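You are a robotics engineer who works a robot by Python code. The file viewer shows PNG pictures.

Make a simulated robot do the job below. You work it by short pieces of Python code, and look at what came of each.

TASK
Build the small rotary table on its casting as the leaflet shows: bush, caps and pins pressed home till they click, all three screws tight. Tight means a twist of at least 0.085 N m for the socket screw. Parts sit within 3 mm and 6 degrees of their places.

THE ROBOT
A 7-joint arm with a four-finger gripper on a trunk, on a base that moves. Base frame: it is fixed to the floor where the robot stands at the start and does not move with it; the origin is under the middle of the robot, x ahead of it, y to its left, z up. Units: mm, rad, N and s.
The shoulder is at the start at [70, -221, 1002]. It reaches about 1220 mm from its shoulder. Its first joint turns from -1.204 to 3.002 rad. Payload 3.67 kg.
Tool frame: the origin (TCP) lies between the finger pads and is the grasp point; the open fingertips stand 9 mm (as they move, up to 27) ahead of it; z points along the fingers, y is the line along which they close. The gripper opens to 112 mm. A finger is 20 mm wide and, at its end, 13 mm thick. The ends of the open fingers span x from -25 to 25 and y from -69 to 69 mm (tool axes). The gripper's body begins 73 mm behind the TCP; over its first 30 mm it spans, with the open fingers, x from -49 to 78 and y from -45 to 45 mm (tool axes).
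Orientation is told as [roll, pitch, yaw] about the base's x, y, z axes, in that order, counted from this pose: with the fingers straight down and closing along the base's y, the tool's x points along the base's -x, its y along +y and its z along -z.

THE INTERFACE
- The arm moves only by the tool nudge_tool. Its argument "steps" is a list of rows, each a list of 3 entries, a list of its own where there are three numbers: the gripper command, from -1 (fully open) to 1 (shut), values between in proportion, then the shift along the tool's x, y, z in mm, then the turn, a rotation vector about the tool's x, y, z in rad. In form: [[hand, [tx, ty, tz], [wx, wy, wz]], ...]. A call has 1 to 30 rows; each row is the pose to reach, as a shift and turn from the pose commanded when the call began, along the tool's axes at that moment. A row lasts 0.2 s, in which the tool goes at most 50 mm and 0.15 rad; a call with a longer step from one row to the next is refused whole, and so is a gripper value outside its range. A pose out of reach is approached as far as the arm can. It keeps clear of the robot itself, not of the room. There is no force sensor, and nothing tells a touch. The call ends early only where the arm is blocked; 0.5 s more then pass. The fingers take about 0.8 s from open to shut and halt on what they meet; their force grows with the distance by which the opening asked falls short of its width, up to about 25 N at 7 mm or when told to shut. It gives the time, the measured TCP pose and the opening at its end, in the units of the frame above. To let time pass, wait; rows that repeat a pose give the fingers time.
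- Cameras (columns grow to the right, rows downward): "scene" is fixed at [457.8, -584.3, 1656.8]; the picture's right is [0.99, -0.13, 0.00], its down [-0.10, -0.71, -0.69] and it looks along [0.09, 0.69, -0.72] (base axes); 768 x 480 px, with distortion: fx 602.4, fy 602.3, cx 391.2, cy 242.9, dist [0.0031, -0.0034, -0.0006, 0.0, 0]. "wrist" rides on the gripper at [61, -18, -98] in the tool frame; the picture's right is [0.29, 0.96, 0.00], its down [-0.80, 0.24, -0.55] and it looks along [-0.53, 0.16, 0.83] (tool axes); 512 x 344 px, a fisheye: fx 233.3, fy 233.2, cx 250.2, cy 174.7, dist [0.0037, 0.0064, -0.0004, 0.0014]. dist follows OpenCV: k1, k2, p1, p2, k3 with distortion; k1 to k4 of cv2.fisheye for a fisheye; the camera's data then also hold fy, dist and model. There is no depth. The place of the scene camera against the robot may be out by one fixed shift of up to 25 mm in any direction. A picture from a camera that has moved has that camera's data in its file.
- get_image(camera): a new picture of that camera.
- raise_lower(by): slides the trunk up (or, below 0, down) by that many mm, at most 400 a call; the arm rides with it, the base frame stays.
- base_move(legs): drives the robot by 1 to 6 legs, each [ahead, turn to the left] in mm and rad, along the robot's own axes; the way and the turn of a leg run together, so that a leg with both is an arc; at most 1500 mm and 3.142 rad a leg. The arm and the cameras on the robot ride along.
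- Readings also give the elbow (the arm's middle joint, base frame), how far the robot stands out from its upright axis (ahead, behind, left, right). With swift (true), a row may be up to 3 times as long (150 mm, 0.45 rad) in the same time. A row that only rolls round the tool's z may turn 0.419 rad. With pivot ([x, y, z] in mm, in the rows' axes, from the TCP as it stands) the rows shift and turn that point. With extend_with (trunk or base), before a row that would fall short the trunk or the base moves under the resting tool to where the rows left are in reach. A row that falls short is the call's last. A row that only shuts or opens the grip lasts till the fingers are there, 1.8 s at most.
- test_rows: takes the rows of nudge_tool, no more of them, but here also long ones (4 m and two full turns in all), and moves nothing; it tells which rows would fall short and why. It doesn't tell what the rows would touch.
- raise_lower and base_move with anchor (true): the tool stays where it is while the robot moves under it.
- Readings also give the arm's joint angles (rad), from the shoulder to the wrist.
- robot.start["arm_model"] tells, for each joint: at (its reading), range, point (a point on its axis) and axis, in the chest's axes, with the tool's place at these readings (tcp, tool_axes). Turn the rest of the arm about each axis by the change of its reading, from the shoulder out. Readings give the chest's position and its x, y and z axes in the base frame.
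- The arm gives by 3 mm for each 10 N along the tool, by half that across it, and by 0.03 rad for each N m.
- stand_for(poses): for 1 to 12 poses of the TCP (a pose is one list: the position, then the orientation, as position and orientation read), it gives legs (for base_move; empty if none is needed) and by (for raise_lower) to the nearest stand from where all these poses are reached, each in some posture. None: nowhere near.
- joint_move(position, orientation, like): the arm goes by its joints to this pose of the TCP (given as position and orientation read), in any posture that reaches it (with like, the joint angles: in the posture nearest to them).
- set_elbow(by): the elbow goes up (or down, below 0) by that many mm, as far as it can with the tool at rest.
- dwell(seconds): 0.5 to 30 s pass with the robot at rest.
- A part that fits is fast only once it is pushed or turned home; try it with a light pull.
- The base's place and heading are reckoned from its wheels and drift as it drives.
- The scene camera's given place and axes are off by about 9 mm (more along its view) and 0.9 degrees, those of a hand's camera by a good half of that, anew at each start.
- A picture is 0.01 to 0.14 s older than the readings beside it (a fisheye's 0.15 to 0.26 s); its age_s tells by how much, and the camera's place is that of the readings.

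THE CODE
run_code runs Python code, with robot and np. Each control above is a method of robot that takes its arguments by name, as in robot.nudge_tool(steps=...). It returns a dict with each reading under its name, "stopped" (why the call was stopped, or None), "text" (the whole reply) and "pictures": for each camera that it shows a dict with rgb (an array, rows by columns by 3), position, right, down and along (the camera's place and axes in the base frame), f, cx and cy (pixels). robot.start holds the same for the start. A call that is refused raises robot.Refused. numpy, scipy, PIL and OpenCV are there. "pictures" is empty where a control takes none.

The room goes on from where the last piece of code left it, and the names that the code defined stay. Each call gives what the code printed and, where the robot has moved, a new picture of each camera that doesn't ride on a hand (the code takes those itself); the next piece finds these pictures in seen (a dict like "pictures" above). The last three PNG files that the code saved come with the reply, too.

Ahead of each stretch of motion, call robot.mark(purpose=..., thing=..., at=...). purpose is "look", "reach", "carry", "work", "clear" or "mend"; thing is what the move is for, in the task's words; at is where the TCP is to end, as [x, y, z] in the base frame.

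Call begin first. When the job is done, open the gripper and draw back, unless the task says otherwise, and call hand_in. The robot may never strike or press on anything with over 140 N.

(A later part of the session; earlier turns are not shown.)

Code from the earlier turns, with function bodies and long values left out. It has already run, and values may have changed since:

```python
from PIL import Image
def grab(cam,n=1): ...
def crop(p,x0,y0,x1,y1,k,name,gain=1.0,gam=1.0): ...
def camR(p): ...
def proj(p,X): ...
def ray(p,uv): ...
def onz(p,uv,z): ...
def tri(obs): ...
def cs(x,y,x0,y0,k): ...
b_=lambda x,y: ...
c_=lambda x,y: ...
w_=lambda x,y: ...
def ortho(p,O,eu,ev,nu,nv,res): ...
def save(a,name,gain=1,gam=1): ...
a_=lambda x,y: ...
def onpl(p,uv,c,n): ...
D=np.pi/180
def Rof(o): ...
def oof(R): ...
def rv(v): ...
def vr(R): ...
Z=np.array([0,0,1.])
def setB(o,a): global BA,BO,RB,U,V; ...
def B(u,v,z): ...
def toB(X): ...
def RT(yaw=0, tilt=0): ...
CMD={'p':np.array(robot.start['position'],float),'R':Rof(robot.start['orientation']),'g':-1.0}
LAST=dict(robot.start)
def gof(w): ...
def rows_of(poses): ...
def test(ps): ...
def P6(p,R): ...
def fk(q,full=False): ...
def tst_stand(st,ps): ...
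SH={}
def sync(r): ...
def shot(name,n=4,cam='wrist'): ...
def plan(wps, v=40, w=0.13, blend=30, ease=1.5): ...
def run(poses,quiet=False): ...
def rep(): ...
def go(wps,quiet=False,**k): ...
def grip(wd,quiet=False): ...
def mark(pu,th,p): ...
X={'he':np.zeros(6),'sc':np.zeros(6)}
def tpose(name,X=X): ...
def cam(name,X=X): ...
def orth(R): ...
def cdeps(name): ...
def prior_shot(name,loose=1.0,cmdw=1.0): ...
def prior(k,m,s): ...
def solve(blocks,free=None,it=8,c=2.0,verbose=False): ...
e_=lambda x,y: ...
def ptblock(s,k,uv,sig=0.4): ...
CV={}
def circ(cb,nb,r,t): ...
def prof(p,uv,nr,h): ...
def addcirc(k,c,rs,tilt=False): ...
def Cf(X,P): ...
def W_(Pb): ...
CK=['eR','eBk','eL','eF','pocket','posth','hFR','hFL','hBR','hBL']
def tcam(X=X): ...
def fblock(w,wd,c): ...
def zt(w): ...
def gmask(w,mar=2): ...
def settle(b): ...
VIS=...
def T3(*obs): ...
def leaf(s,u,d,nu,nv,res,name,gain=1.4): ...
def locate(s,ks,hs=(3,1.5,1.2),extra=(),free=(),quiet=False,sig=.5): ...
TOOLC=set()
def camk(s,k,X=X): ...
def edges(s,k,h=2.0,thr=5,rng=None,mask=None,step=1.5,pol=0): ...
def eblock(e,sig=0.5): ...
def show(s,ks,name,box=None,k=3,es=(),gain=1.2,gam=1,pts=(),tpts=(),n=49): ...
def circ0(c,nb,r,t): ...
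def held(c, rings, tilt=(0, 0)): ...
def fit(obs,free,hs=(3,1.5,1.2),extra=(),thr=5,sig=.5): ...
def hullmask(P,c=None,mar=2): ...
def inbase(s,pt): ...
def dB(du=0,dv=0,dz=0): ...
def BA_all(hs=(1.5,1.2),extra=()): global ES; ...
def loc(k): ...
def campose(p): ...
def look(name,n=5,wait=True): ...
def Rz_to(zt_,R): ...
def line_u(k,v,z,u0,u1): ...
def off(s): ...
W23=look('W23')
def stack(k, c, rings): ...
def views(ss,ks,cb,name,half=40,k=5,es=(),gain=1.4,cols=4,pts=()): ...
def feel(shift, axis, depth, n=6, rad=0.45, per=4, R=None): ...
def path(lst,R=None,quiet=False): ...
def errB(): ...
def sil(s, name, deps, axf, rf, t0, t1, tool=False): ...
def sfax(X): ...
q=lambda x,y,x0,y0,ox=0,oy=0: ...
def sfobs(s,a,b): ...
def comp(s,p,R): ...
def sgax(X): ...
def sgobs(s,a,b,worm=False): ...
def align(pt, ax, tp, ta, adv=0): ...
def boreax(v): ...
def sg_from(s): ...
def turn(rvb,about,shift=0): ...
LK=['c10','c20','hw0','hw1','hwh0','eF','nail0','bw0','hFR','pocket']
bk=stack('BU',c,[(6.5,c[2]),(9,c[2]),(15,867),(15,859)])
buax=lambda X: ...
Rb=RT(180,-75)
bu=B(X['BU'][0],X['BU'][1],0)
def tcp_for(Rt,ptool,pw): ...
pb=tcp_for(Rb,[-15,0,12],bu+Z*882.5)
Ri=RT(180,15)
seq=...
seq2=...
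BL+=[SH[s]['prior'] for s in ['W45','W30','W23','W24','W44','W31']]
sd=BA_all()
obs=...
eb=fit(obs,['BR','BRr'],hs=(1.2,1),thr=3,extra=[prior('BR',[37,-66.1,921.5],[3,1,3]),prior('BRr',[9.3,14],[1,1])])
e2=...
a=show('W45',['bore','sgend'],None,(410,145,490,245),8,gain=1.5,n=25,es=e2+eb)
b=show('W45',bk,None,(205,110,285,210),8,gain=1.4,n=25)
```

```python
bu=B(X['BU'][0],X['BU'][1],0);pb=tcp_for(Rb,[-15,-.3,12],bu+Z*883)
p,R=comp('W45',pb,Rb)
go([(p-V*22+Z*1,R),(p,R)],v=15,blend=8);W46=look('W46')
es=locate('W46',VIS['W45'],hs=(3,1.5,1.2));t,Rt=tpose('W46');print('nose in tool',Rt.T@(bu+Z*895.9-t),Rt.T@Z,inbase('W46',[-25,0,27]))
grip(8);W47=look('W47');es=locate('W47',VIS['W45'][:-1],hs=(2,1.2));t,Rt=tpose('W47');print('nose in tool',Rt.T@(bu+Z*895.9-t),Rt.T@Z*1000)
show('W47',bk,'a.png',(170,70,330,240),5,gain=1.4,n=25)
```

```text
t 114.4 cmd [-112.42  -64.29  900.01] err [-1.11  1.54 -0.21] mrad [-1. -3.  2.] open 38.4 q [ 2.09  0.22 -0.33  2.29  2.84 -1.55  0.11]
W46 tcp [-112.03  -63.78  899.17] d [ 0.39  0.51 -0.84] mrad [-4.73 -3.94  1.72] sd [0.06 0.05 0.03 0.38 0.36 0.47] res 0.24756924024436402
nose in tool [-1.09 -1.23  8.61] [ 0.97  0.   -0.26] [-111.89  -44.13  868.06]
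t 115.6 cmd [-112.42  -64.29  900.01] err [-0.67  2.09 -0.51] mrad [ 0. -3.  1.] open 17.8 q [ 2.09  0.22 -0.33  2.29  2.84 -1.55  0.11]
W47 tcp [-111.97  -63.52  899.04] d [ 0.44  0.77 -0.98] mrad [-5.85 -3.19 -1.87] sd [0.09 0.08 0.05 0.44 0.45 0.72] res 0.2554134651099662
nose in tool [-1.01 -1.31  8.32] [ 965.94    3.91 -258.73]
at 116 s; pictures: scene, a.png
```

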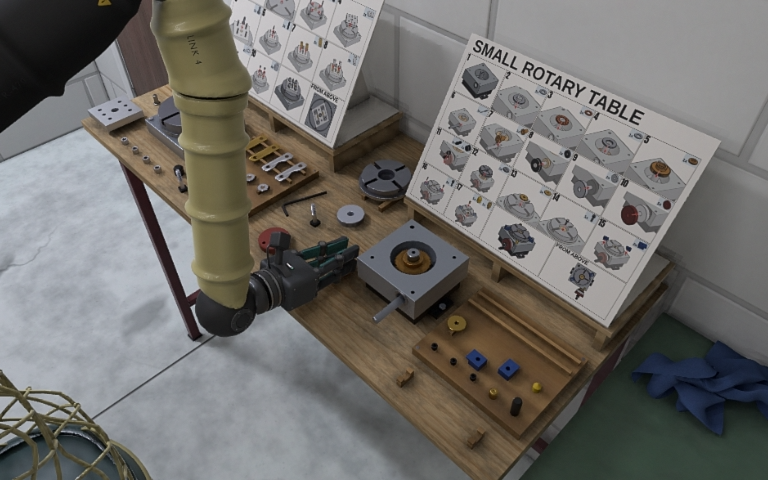

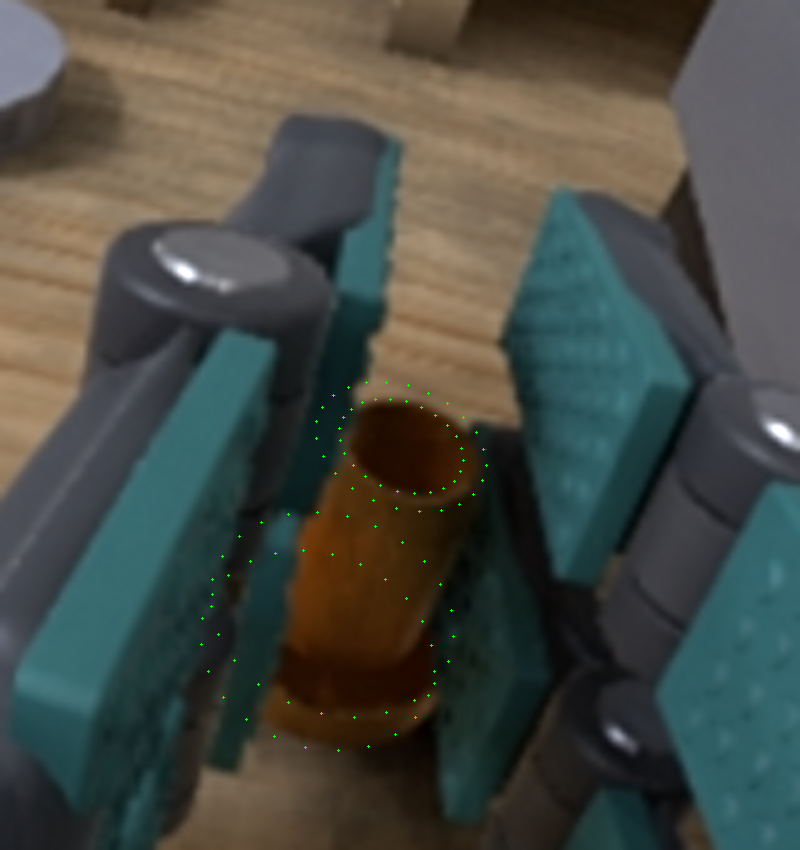

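```python
def place(ptool,atool,pw,aw,Rn):
    # pose with the held point at pw and the held axis along aw, nearest to the turn Rn
    a=Rn@np.asarray(atool,float);a=a/np.linalg.norm(a);c=np.cross(a,aw);s=np.linalg.norm(c);R=(rv(c/s*np.arctan2(s,a@aw)) if s>1e-9 else np.eye(3))@Rn
    return pw-R@np.asarray(ptool,float),R
def sgat(v): p,a=sgax(X);return p+a*(v+100),a
BN=np.array([-1.0,-.4,8.3]);BAx=np.array([.966,0,-.259])
pw,aw=sgat(-129.5);p1,R1=place(BN,BAx,pw-V*.8,aw,RT(180,15))
wp=[(dB(0,-5,45),None,None,20),(B(-50,-140,975),RT(180,-35)),(p1-V*35+Z*8,R1),(p1-V*22,R1,None,15),(p1,R1,None,10)]
print(test([w[:2] if w[1] is not None else (w[0],CMD['R']) for w in wp]))
mark('carry','bush',p1+V*38)
go(wp,v=35,w=.13,blend=20);W48=look('W48');S48=shot('S48',5,'scene');print(LAST['text'])
show('W48',['sgend','bore','eF'],'a.png',gain=1.4,n=25)
```

```text
every row is in reach
t 121.2 cmd [  38.63 -127.33  925.84] err [0.2  1.64 0.16] mrad [ 2. -1.  2.] open 17.8 q [ 2.57  0.84 -0.09  1.83  2.23  1.    0.22]
t: 121.7
position: [515.6, -25.4, 926.0]
orientation: [0.001, -0.24, -2.465]
opening: 17.8
joint angles: [2.571, 0.845, -0.086, 1.834, 2.231, 1.004, 0.22]
elbow: [327.4, -255.4, 1469.7]
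trunk travel left (down, up): [-650.0, 190.0]
robot x, y, heading: [-295.6, -2.6, 0.744]
stands out: [695.0, 280.0, 300.0, 701.0]
chest position: [-297.1, 1.3, 1203.1]
chest axes: [[0.7364, 0.6765, -0.0003], [-0.6765, 0.7364, 0.0008], [0.0007, -0.0004, 1.0]]
at 122 s; pictures: scene, a.png
```

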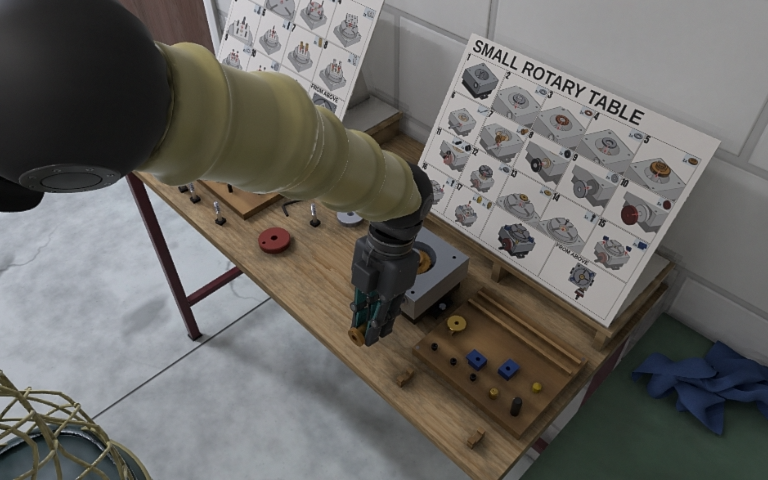

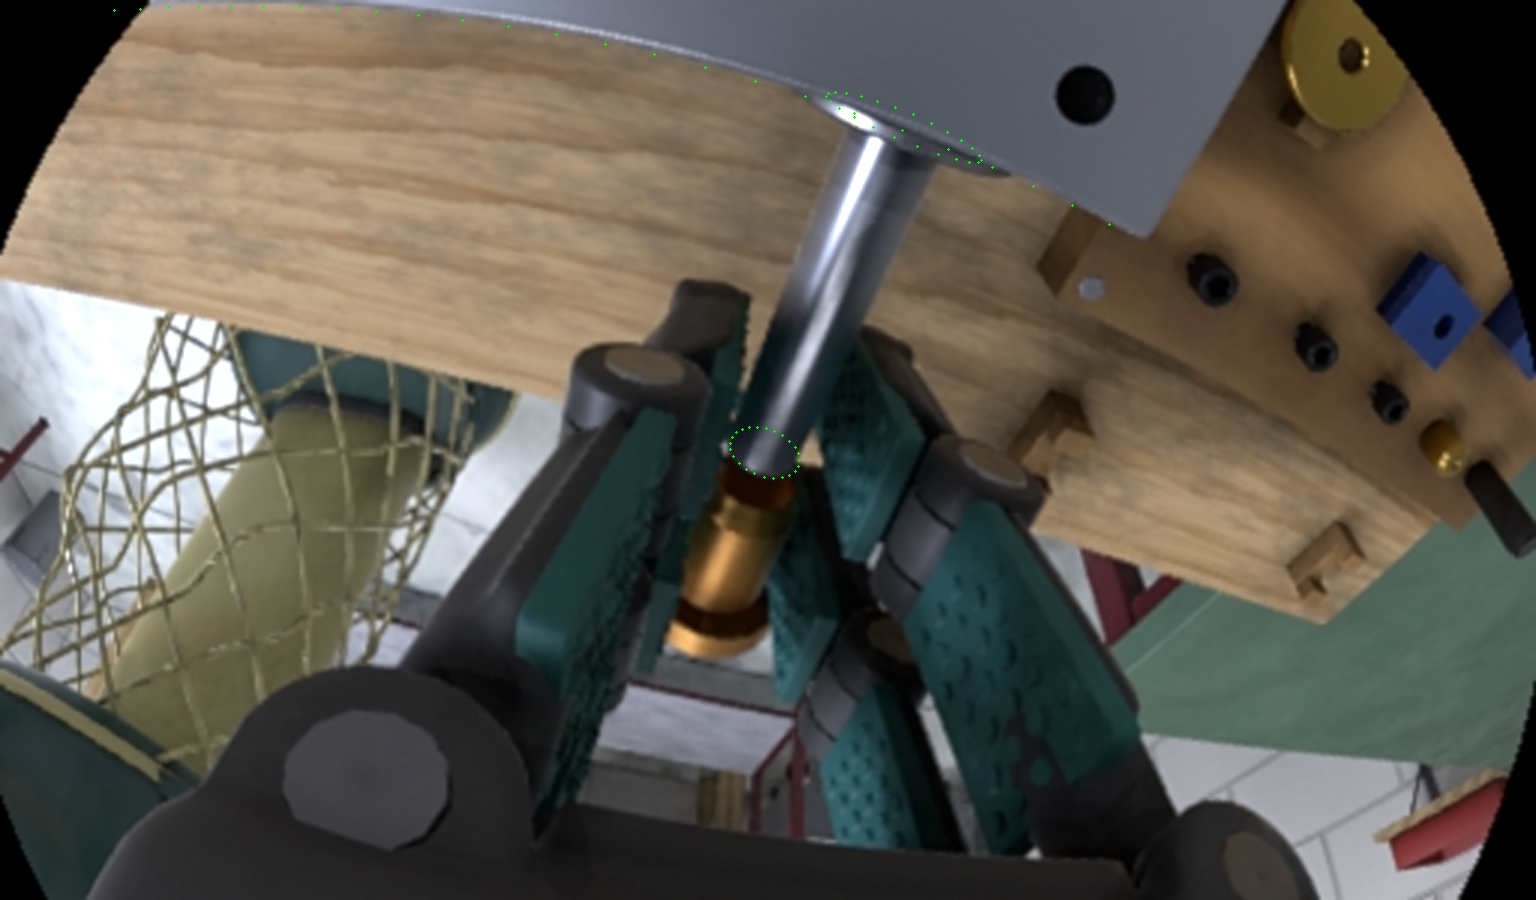

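```python
W48['hmask']=gmask(17.8,0)
sk=[o[1] for o in sgobs('W48',-116,-70)]
es=locate('W48',['eF','eR','hFR','bw0','bw1','nail0','c10']+sk,hs=(3,1.5,1.2))
X['BN']=BN.copy();X['BNr']=np.array([6.5]);TOOLC.add('bn');CV['bn']=(['BN','BNr'],lambda X,t:circ0(X['BN'],BAx,X['BNr'][0],t),True)
W47['tmask']=np.zeros((344,512),bool);W48['tmask']=W47['tmask']
e2=fit([('W47','bn')],['BN','BNr'],hs=(1.5,1),extra=[(['BN'],lambda X:np.array([(X['BN']-BN)@BAx/.3,(X['BN'][2]-8.3)/.6]),False)])
print('nose',inbase('W48',X['BN']),'shaft',toB(sgat(inbase('W48',X['BN'])[1])[0]),(tpose('W48')[1]@BAx)@RB*1000)
a=show('W47',[],None,(225,135,285,195),12,gain=1.8,es=e2);b=show('W48',['bn','sgend'],None,(225,135,285,195),12,gain=1.8,n=25,es=es)
Image.fromarray(np.hstack([a,b])).save('a.png')
```

```text
W48 tcp [  39.81 -126.41  924.76] d [ 1.18  0.92 -1.08] mrad [-0.87  0.33  8.1 ] sd [0.03 0.04 0.13 0.8  0.85 0.43] res 0.23991030552816756
fit res 0.167 {'BN': ([-0.95, -0.2, 8.38], [0.18, 0.12, 0.33]), 'BNr': ([6.7], [0.07])}
nose [  39.66 -129.35  916.85] shaft [  38.26 -129.34  918.02] [-19.26 999.74  19.42]
at 122 s; pictures: a.png
```

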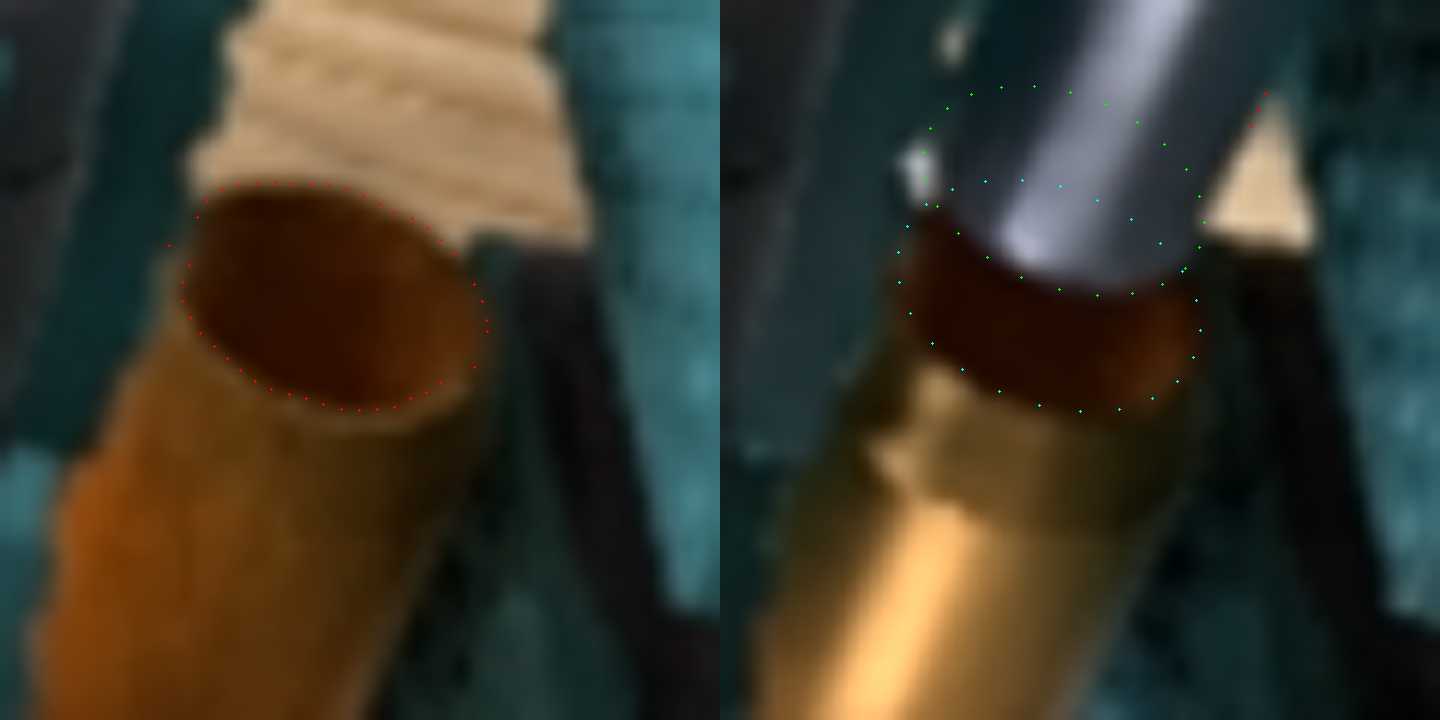

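```python
def actual(s,pt,ax): t,R=tpose(s);return t+R@np.asarray(pt,float),R@np.asarray(ax,float)/np.linalg.norm(ax)
pt,ax=actual('W48',X['BN'],BAx);tp,ta_=sgat(-124)
p,R=align(pt,ax,tp,ta_)
go([(p,R)],v=3);W49=look('W49');W49['hmask']=gmask(17.8,0)
X['TW49']=X['TW48'].copy();sk=[o[1] for o in sgobs('W49',-116,-70)]
es=locate('W49',['eF','eR','hFR','bw0','bw1','nail0','c10']+sk,hs=(3,1.5,1.2))
print('nose',inbase('W49',X['BN']),'shaft',toB(sgat(inbase('W49',X['BN'])[1])[0]),(tpose('W49')[1]@BAx)@RB*1000)
show('W49',['bn','sgend'],'a.png',(225,135,285,195),12,gain=1.8,n=25)
```

```text
t 122.8 cmd [  37.19 -121.98  927.12] err [-0.21  2.04 -0.12] mrad [-1.  3.  1.] open 17.8 q [ 2.56  0.84 -0.07  1.82  2.24  1.01  0.23]
W49 tcp [  38.08 -120.9   926.34] d [ 0.89  1.08 -0.78] mrad [-2.4   1.83  8.73] sd [0.03 0.05 0.13 0.82 0.83 0.34] res 0.2443718999775078
nose [  37.9  -123.84  918.44] shaft [  38.2  -123.83  918.14] [-11.77 999.87  18.77]
at 123 s; pictures: scene, a.png
```

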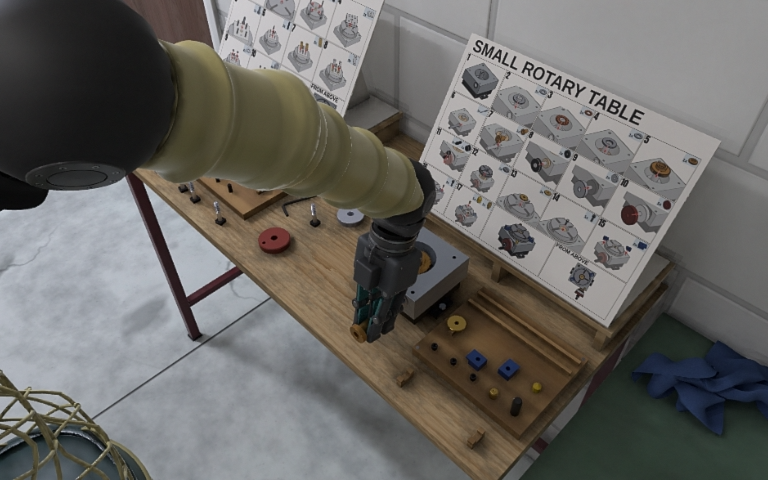

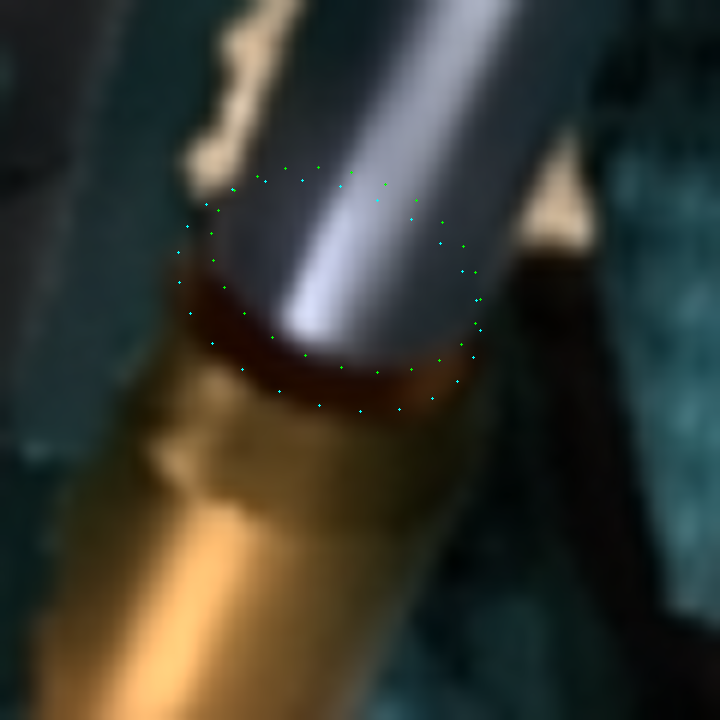

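```python
mark('work','bush',CMD['p']+ta_*27)
go([(dB(.25,0,-.2)+ta_*5.5,None)],v=2.5,ease=1);W50=look('W50');W50['hmask']=gmask(17.8,0);X['TW50']=X['TW49'].copy()
es=locate('W50',['eF','eR','hFR','bw0','bw1','nail0','c10'],hs=(3,1.5,1.2))
n_=inbase('W50',X['BN']);print('nose',n_)
if n_[1]>-119.3:
    go([(CMD['p']+ta_*21.3,None)],v=7)
W51=look('W51');W51['hmask']=gmask(17.8,0);X['TW51']=X['TW50'].copy()
es=locate('W51',['eF','eR','hFR','bw0','bw1','nail0','c10'],hs=(3,1.5,1.2));print('nose',inbase('W51',X['BN']))
show('W51',['bn'],'a.png',(170,40,370,240),4,gain=1.6,n=25)
```

```text
t 124.4 cmd [  37.38 -116.48  927.03] err [ 0.96  1.7  -0.23] mrad [-1.  3.  1.] open 17.8 q [ 2.55  0.84 -0.06  1.81  2.24  1.02  0.22]
W50 tcp [  38.19 -115.28  926.43] d [ 0.81  1.2  -0.6 ] mrad [-2.03  0.74  8.2 ] sd [0.04 0.11 0.17 0.84 0.87 0.43] res 0.1875652404565372
nose [  38.02 -118.22  918.53]
t 126.9 cmd [ 37.14 -95.18 927.46] err [-1.66  1.43  0.64] mrad [-1.  3.  3.] open 17.8 q [ 2.51  0.83 -0.02  1.76  2.26  1.03  0.21]
W51 tcp [ 37.54 -94.49 927.62] d [0.4  0.69 0.16] mrad [-1.66  0.89  5.57] sd [0.04 0.13 0.17 0.8  1.   0.6 ] res 0.1457073746111569
nose [ 37.36 -97.43 919.72]
at 127 s; pictures: scene, a.png
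```

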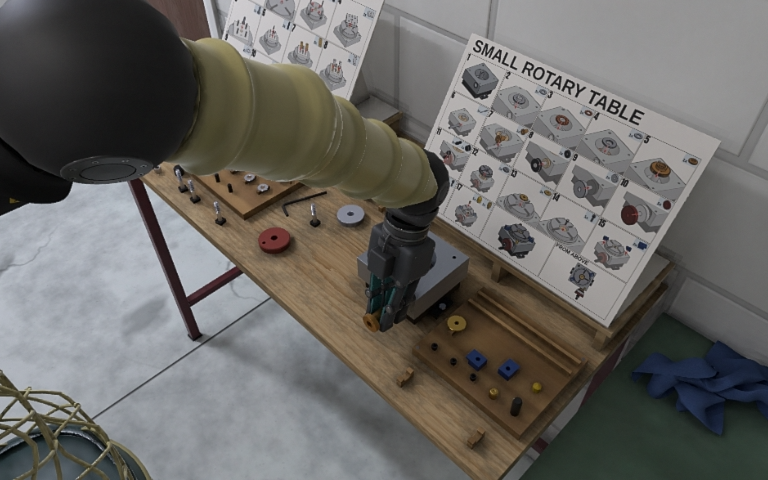

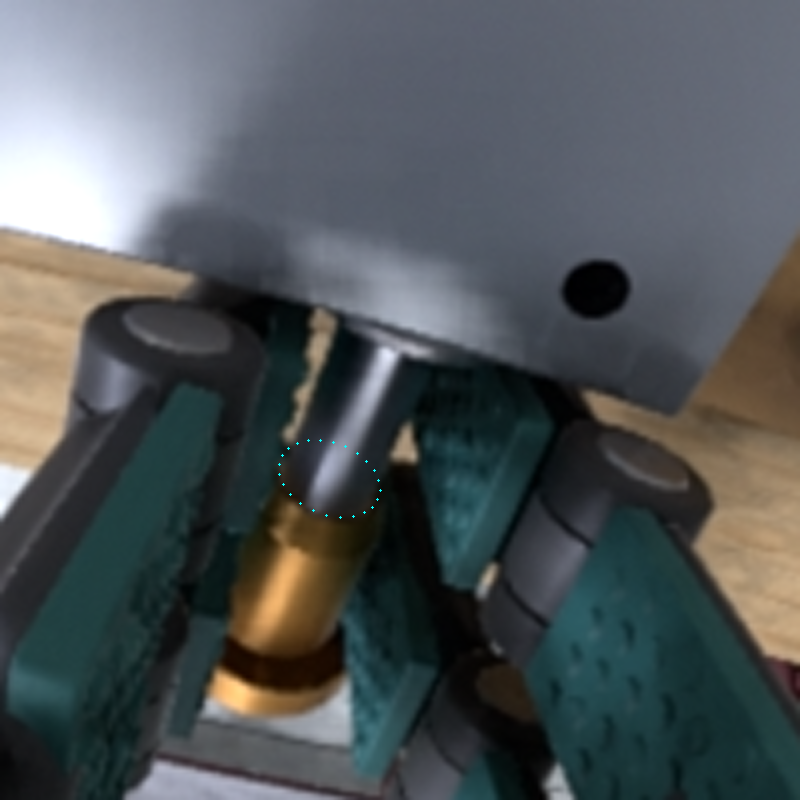

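```python
grip(42,quiet=True)
ca=X['C'][3]/1000/D;Rv=RT(180+ca,0)
p,R=comp('W51',B(38.2,-152.6,932.6),Rv)
mark('reach','bush',p)
go([(p,R)],v=20,w=.08);W52=look('W52');S52=shot('S52',4,'scene');W52['hmask']=gmask(42,0)
sk=[o[1] for o in sgobs('W52',-94,-70)]
es=locate('W52',['eF','eR','hFR','bw0','bw1','nail0','c10'],hs=(3,1.5,1.2))
X['FL']=np.array([38.3,-126.6,917.6]);X['FLr']=np.array([14.3,6.8])
CV['fl0']=(['FL','FLr'],lambda X,t:circ(X['FL'],[0,1,.03],X['FLr'][0],t),True);CV['fl1']=(['FL','FLr'],lambda X,t:circ(X['FL']-np.array([0,1,.03])*X['FLr'][1],[0,1,.03],X['FLr'][0],t),True)
show('W52',['fl0','fl1'],'a.png',(150,0,390,220),4,gain=1.5,n=33);show('S52',['fl0','fl1'],'b.png',(330,270,425,350),8,gain=1.5,n=25)
```

```text
t 129.7 cmd [  37.8  -153.29  932.44] err [0.71 0.57 0.56] mrad [-1. -2.  4.] open 41.9 q [ 2.77  0.85 -0.27  2.02  2.07  0.73  0.35]
W52 tcp [  37.88 -153.39  932.22] d [ 0.08 -0.1  -0.23] mrad [-1.6  -2.04  1.6 ] sd [0.22 0.2  0.3  1.28 1.19 1.13] res 0.15525019396707052
at 130 s; pictures: scene, a.png, b.png
```

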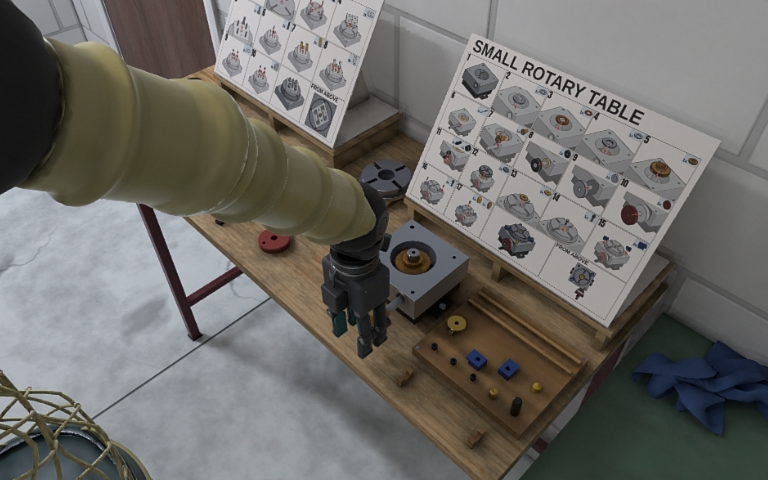

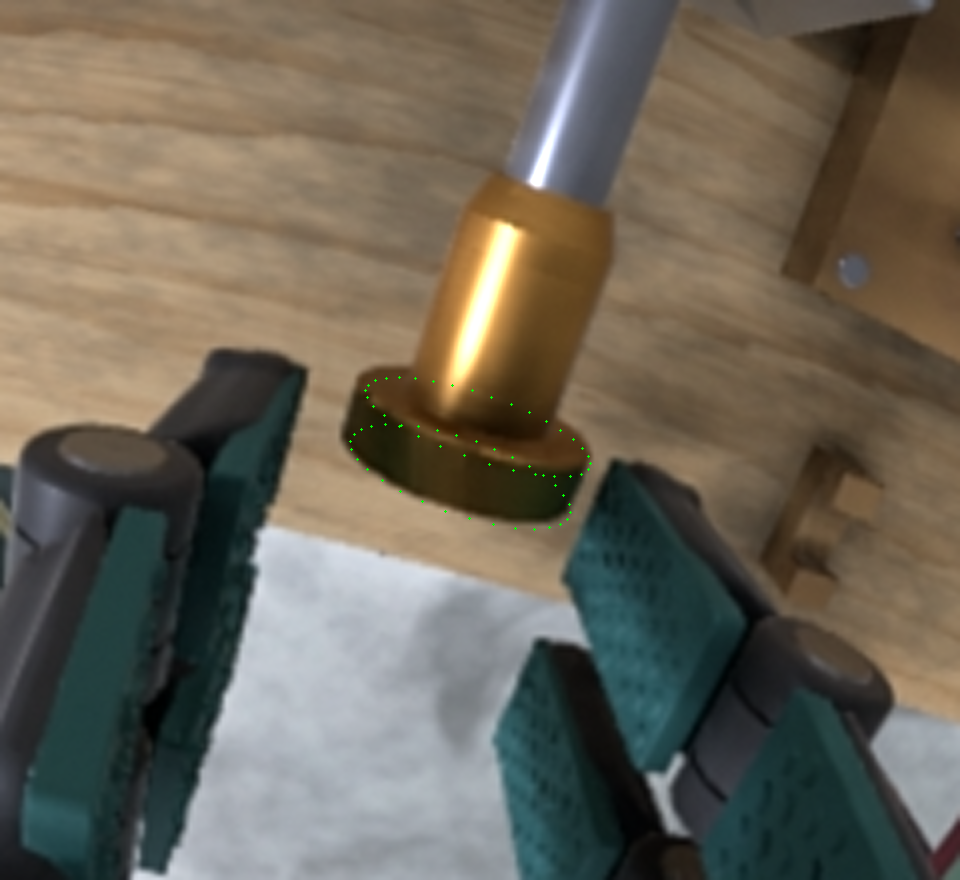

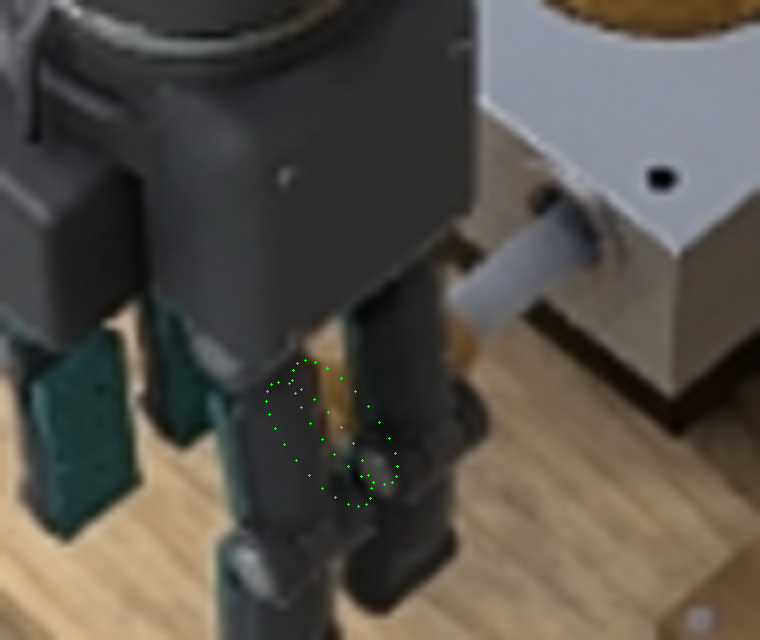

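```python
run([(dB(0,1.7,0),CMD['R'],gof(36))],quiet=True);grip(18)
mark('work','bush',dB(-.7,60,4))
go([(dB(-.3,10,3.4),None),(dB(-.5,28,4.2),None)],v=7,blend=5);W53=look('W53');W53['hmask']=gmask(28,0)
es=locate('W53',['eF','eR','hFR','bw0','bw1','nail0','c10','c20'],hs=(3,1.5,1.2))
show('W53',['bore'],'a.png',(150,0,390,220),4,gain=1.5,n=33,es=es)
```

```text
t 131.5 cmd [  37.8  -151.59  932.44] err [-0.31  0.81  0.66] mrad [3. 2. 2.] open 28.7 q [ 2.77  0.86 -0.26  2.02  2.07  0.73  0.34]
t 133.0 cmd [  37.3  -123.59  936.64] err [ 0.19  1.23 -0.74] mrad [-3.  1.  5.] open 28.7 q [ 2.72  0.86 -0.19  1.95  2.1   0.77  0.32]
W53 tcp [  37.96 -122.83  935.64] d [ 0.66  0.76 -1.  ] mrad [-0.83  0.03  4.93] sd [0.07 0.07 0.23 0.87 0.87 0.4 ] res 0.13796502836730012
at 134 s; pictures: scene, a.png
```

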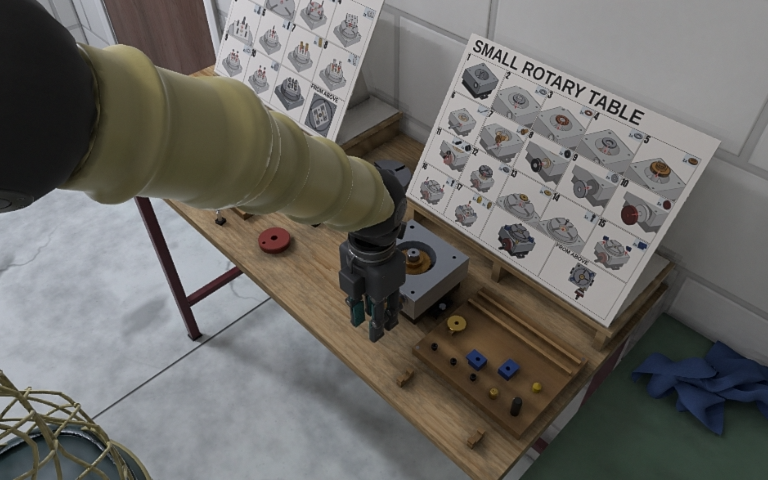

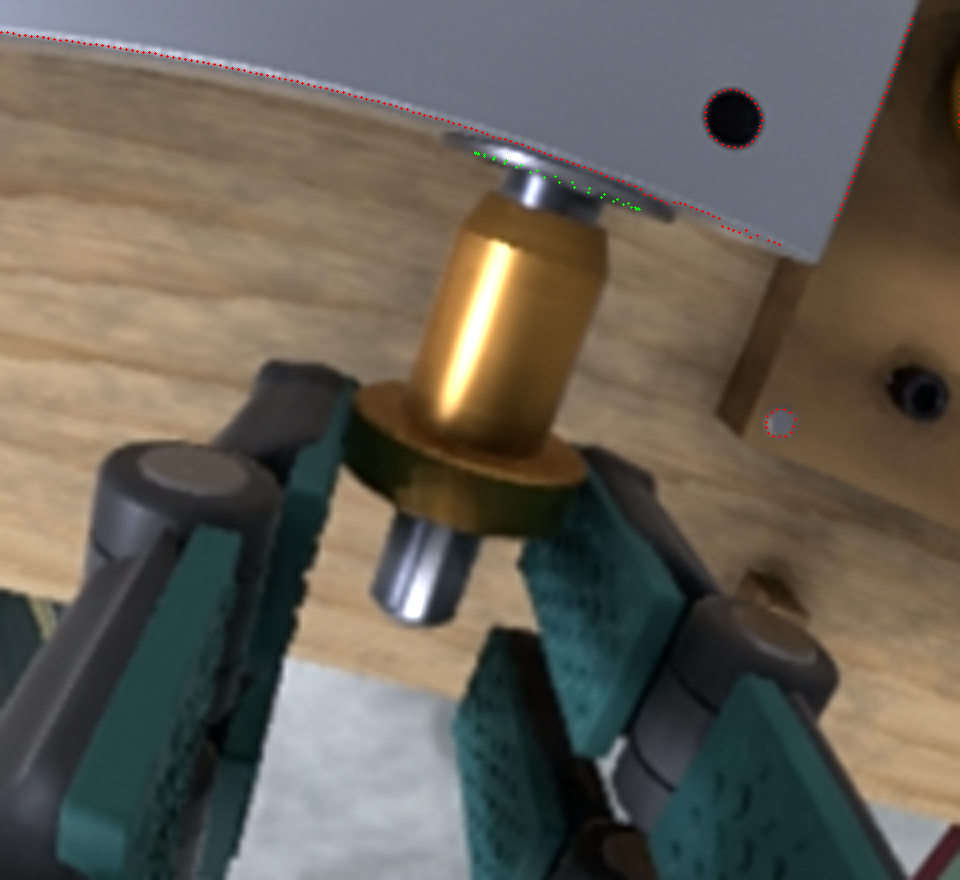

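```python
ta=boreax(0)[1]
go([(dB(-.3,3,.7),None),(dB(-.3,13,.7),None)],v=4,blend=1)
for st in (8,5,4):
    if errB()[1]<-1: break
    go([(CMD['p']+ta*st,None)],v=4,ease=1)
W54=look('W54');W54['hmask']=gmask(28,0);X['TW54']=X['TW53'].copy()
es=locate('W54',['eF','eR','hFR','bw0','bw1','nail0','c10','c20','pocket'],hs=(4,1.5,1.2))
show('W54',['bore'],'a.png',(150,0,390,220),4,gain=1.5,n=33)
```

```text
t 134.8 cmd [  37.   -110.59  937.34] err [-1.33  1.33  0.86] mrad [-3.  1.  5.] open 28.7 q [ 2.69  0.86 -0.16  1.93  2.11  0.78  0.32]
t 135.8 cmd [  36.98 -102.59  937.34] err [ 0.03  0.41 -0.44] mrad [-3.  1.  3.] open 28.7 q [ 2.67  0.86 -0.14  1.91  2.12  0.79  0.31]
t 136.9 cmd [ 36.97 -97.59 937.34] err [-0.17  1.15 -0.54] mrad [-1.  1.  5.] open 28.7 q [ 2.66  0.86 -0.13  1.9   2.12  0.79  0.31]
t 137.9 cmd [ 36.96 -93.59 937.34] err [-0.6   0.16 -0.04] mrad [-3.  1.  5.] open 28.7 q [ 2.65  0.86 -0.12  1.89  2.12  0.8   0.31]
W54 tcp [ 37.48 -93.37 937.59] d [0.52 0.22 0.25] mrad [-4.03  4.36  5.27] sd [0.04 0.04 0.09 0.87 0.83 0.46] res 0.2288892285495463
at 138 s; pictures: scene, a.png
```

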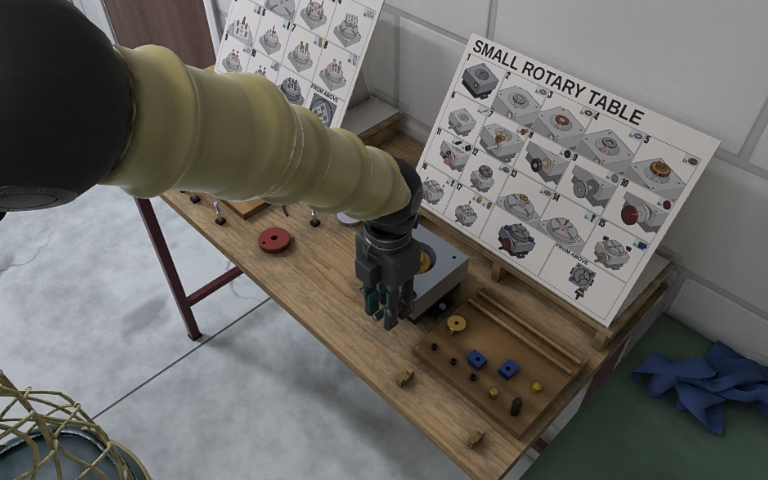

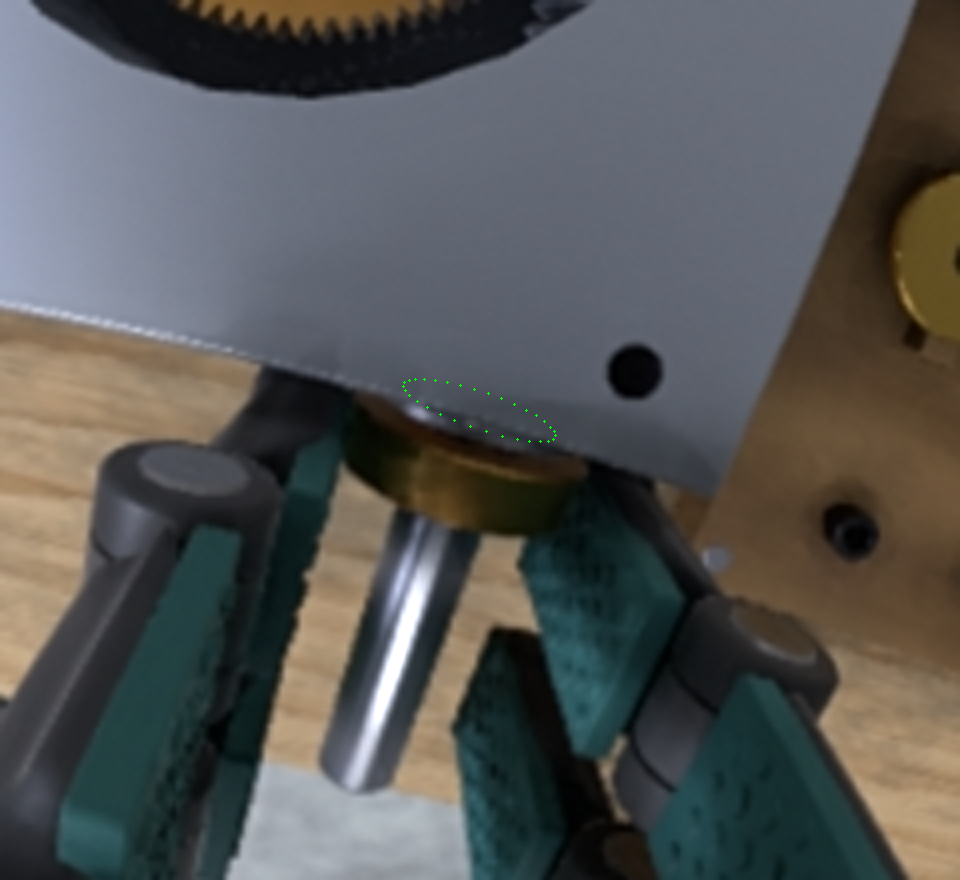

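```python
go([(CMD['p']+ta*5.8,None)],v=2.5,ease=1);W55=look('W55');W55['hmask']=gmask(28,0);X['TW55']=X['TW54'].copy()
LK2=['eF','eR','hFR','bw0','bw1','c10','c20','pocket']
es=locate('W55',LK2,hs=(5,2,1.2))
a=show('W54',[],None,(220,80,320,150),8,gain=2);b=show('W55',[],None,(220,80,320,150),8,gain=2);Image.fromarray(np.hstack([a,b])).save('a.png')
```

```text
t 139.2 cmd [ 36.94 -87.79 937.34] err [ 0.25 -3.12  0.56] mrad [-5.  1.  5.] open 28.7 q [ 2.64  0.86 -0.11  1.88  2.13  0.8   0.3 ]
W55 tcp [ 37.84 -90.02 934.85] d [ 0.89 -2.23 -2.49] mrad [-8.88 -2.26 -4.51] sd [0.06 0.06 0.12 0.93 0.97 0.63] res 0.26436633390208475
at 140 s; pictures: scene, a.png
```

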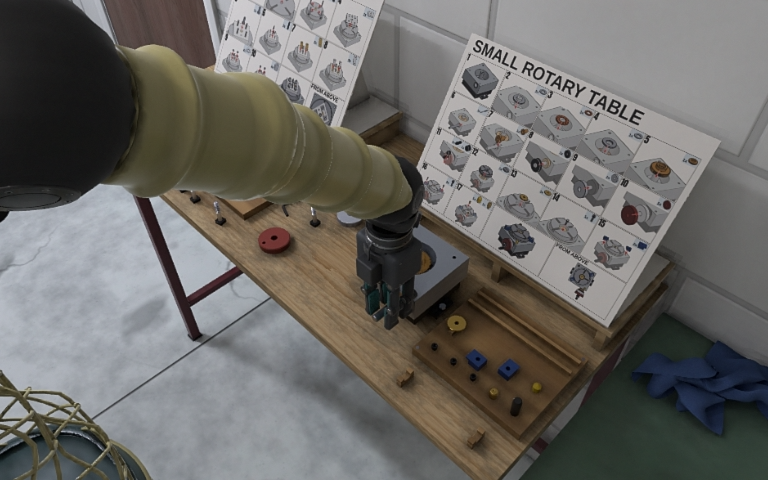

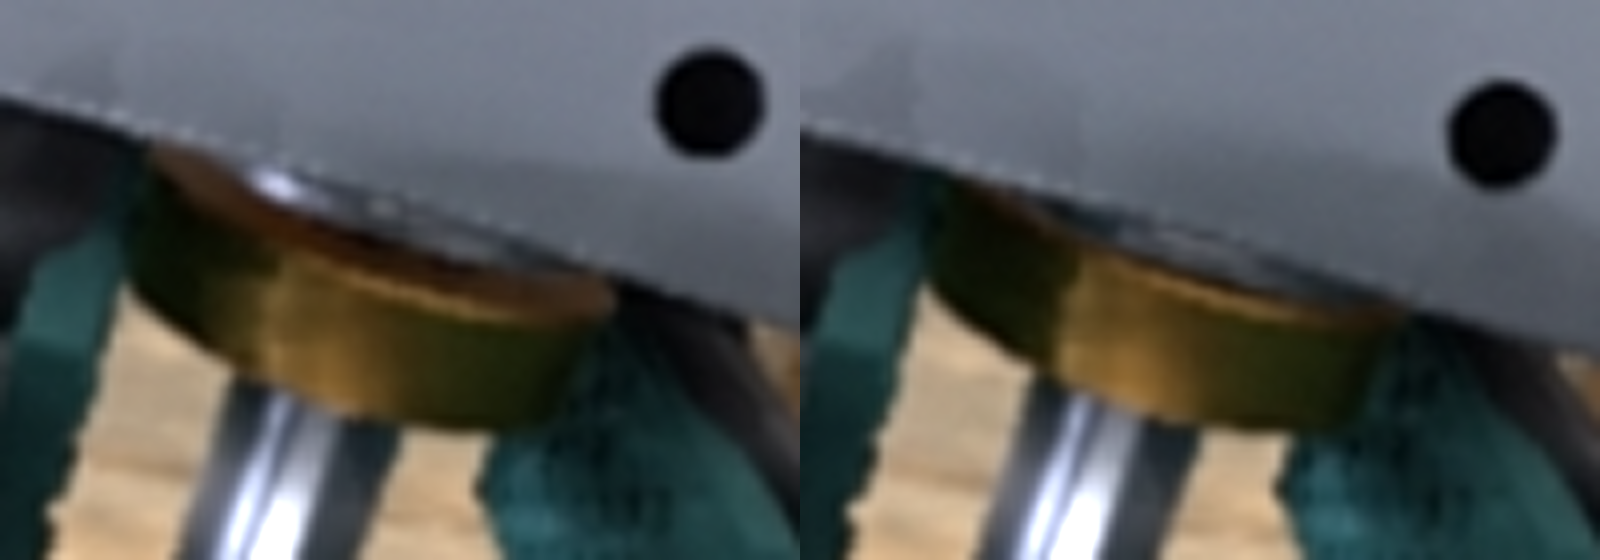

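```python
go([(CMD['p']-ta*6.0,None)],v=3,ease=1);W56=look('W56');W56['hmask']=gmask(28,0);X['TW56']=X['TW54']+np.r_[V*2,0,0,0]
es=locate('W56',LK2,hs=(2,1.5,1.2))
X['TW55']=X['TW54']+np.r_[-V*3.5,0,0,0];es=locate('W55',LK2,hs=(2,1.5,1.2))
a=show('W55',[],None,(220,80,320,150),8,gain=2);b=show('W56',[],None,(220,80,320,150),8,gain=2);Image.fromarray(np.hstack([a,b])).save('a.png')
```

```text
t 140.8 cmd [ 36.96 -93.79 937.34] err [0.23 2.88 0.36] mrad [1. 3. 4.] open 28.7 q [ 2.65  0.86 -0.12  1.89  2.12  0.8   0.31]
W56 tcp [ 37.21 -91.73 937.69] d [0.26 2.07 0.35] mrad [-1.35  3.8   5.14] sd [0.04 0.04 0.09 0.87 0.84 0.47] res 0.22771996443075865
W55 tcp [ 37.2  -91.58 937.76] d [ 0.26 -3.79  0.42] mrad [-7.53  5.34  4.49] sd [0.04 0.04 0.09 0.87 0.84 0.47] res 0.19889705427302407
at 141 s; pictures: scene, a.png
```

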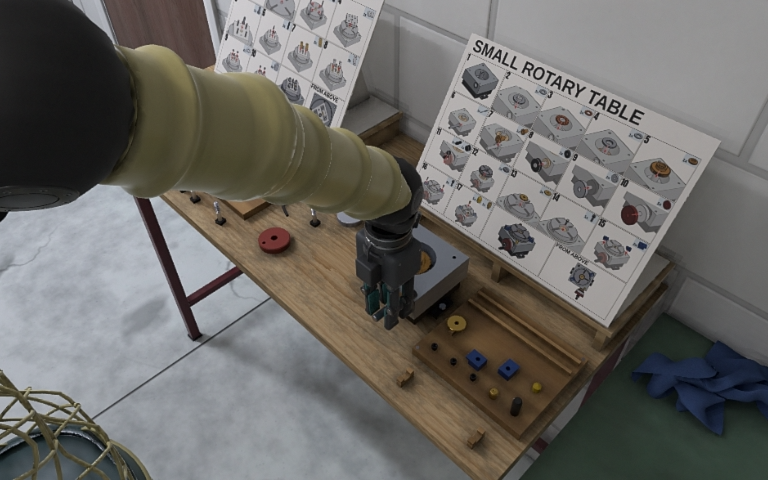

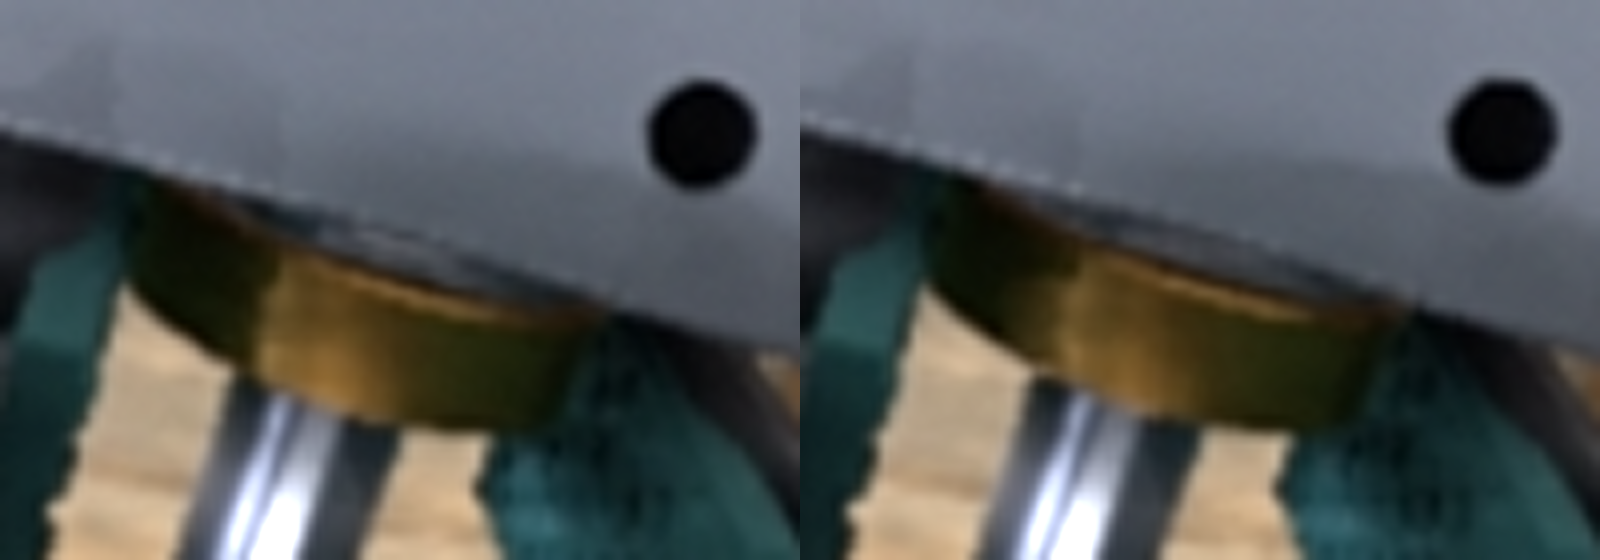

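```python
c=toB(X['pcollar']);print(c,toB(X['pcap']))
ck=stack('CO',c,[(6.4,c[2]),(21.3,c[2]),(21.3,860)])
views(['W1','S1'],ck,c,'a.png',20,14)
Rc=RT(200,0)
seq=[(dB(0,-10,70),CMD['R']),(B(-300,-80,1040),RT(185,0)),(B(c[0]+60,c[1]-50,1030),Rc),(B(c[0],c[1],960),Rc),(B(c[0],c[1],888),Rc),(B(c[0],c[1],1000),Rc),(B(-300,-100,1040),RT(180,-5)),(B(0,-170,990),RT(180,-40)),(B(37,-175,922),RT(180,-90)),(B(37,-100,922),RT(180,-90))]
print(test(seq))
```

```text
[-827.09   87.15  871.31] [-550.44 -116.88  874.09]
every row is in reach
at 141 s; pictures: scene, a.png
```

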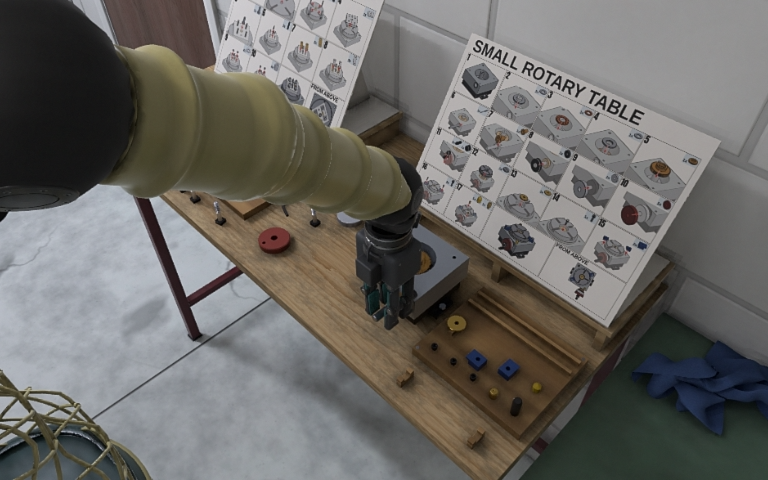

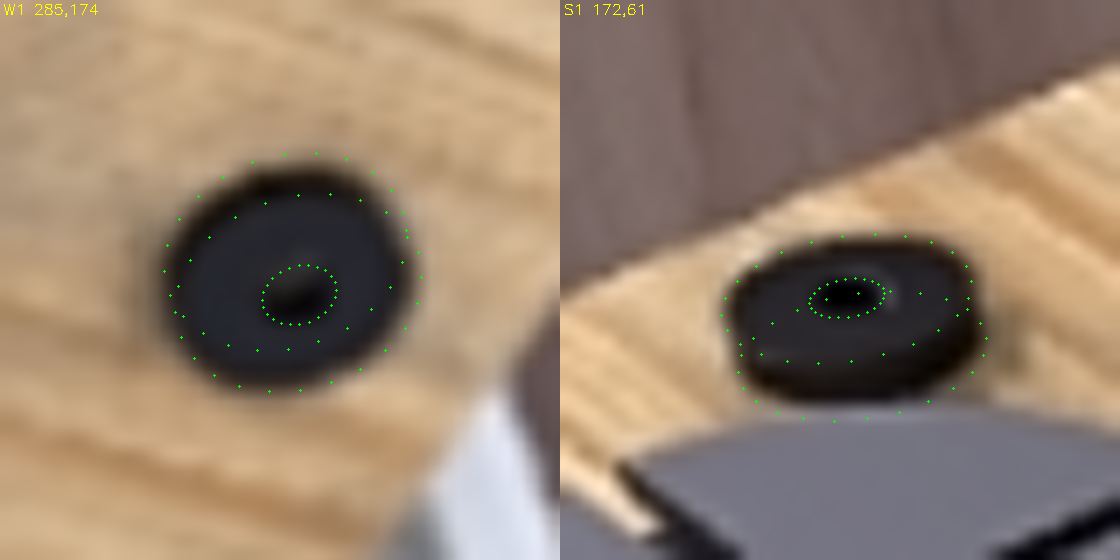

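```python
mark('clear','bush',dB(0,-10,70));grip(58,quiet=True)
mark('reach','black collar',B(c[0],c[1],888))
go([(dB(0,-10,75),None),(B(-300,-80,1030),RT(185,0)),(B(c[0]+45,c[1]-40,1015),Rc),(B(c[0],c[1],975),Rc),(B(c[0],c[1],925),Rc,None,25)],v=48,blend=40);W57=look('W57');S57=shot('S57',5,'scene')
show('W57',ck,'a.png',gain=1.3,n=25)
X['SG']=np.array([37.4,921.3,-3,3])
e2=fit(sgobs('S57',-120,-78),['SG'],hs=(1.5,1.2),thr=3,extra=[prior('SG',[37.45,921.3,-2.3,3],[.1,3,2,2])])
show('S57',['sgend'],'b.png',(355,280,425,335),10,gain=1.5,n=25,es=e2)
```

```text
t 147.4 cmd [-827.09   87.15  925.  ] err [-1.97 -0.88  1.5 ] mrad [-0.  3.  5.] open 57.9 q [ 1.82 -0.27  0.85  0.87  2.32  1.19  0.62]
fit res 0.088 {'SG': ([37.45, 922.59, -2.08, 2.88], [0.1, 0.39, 1.98, 1.99])}
at 148 s; pictures: scene, a.png, b.png
```

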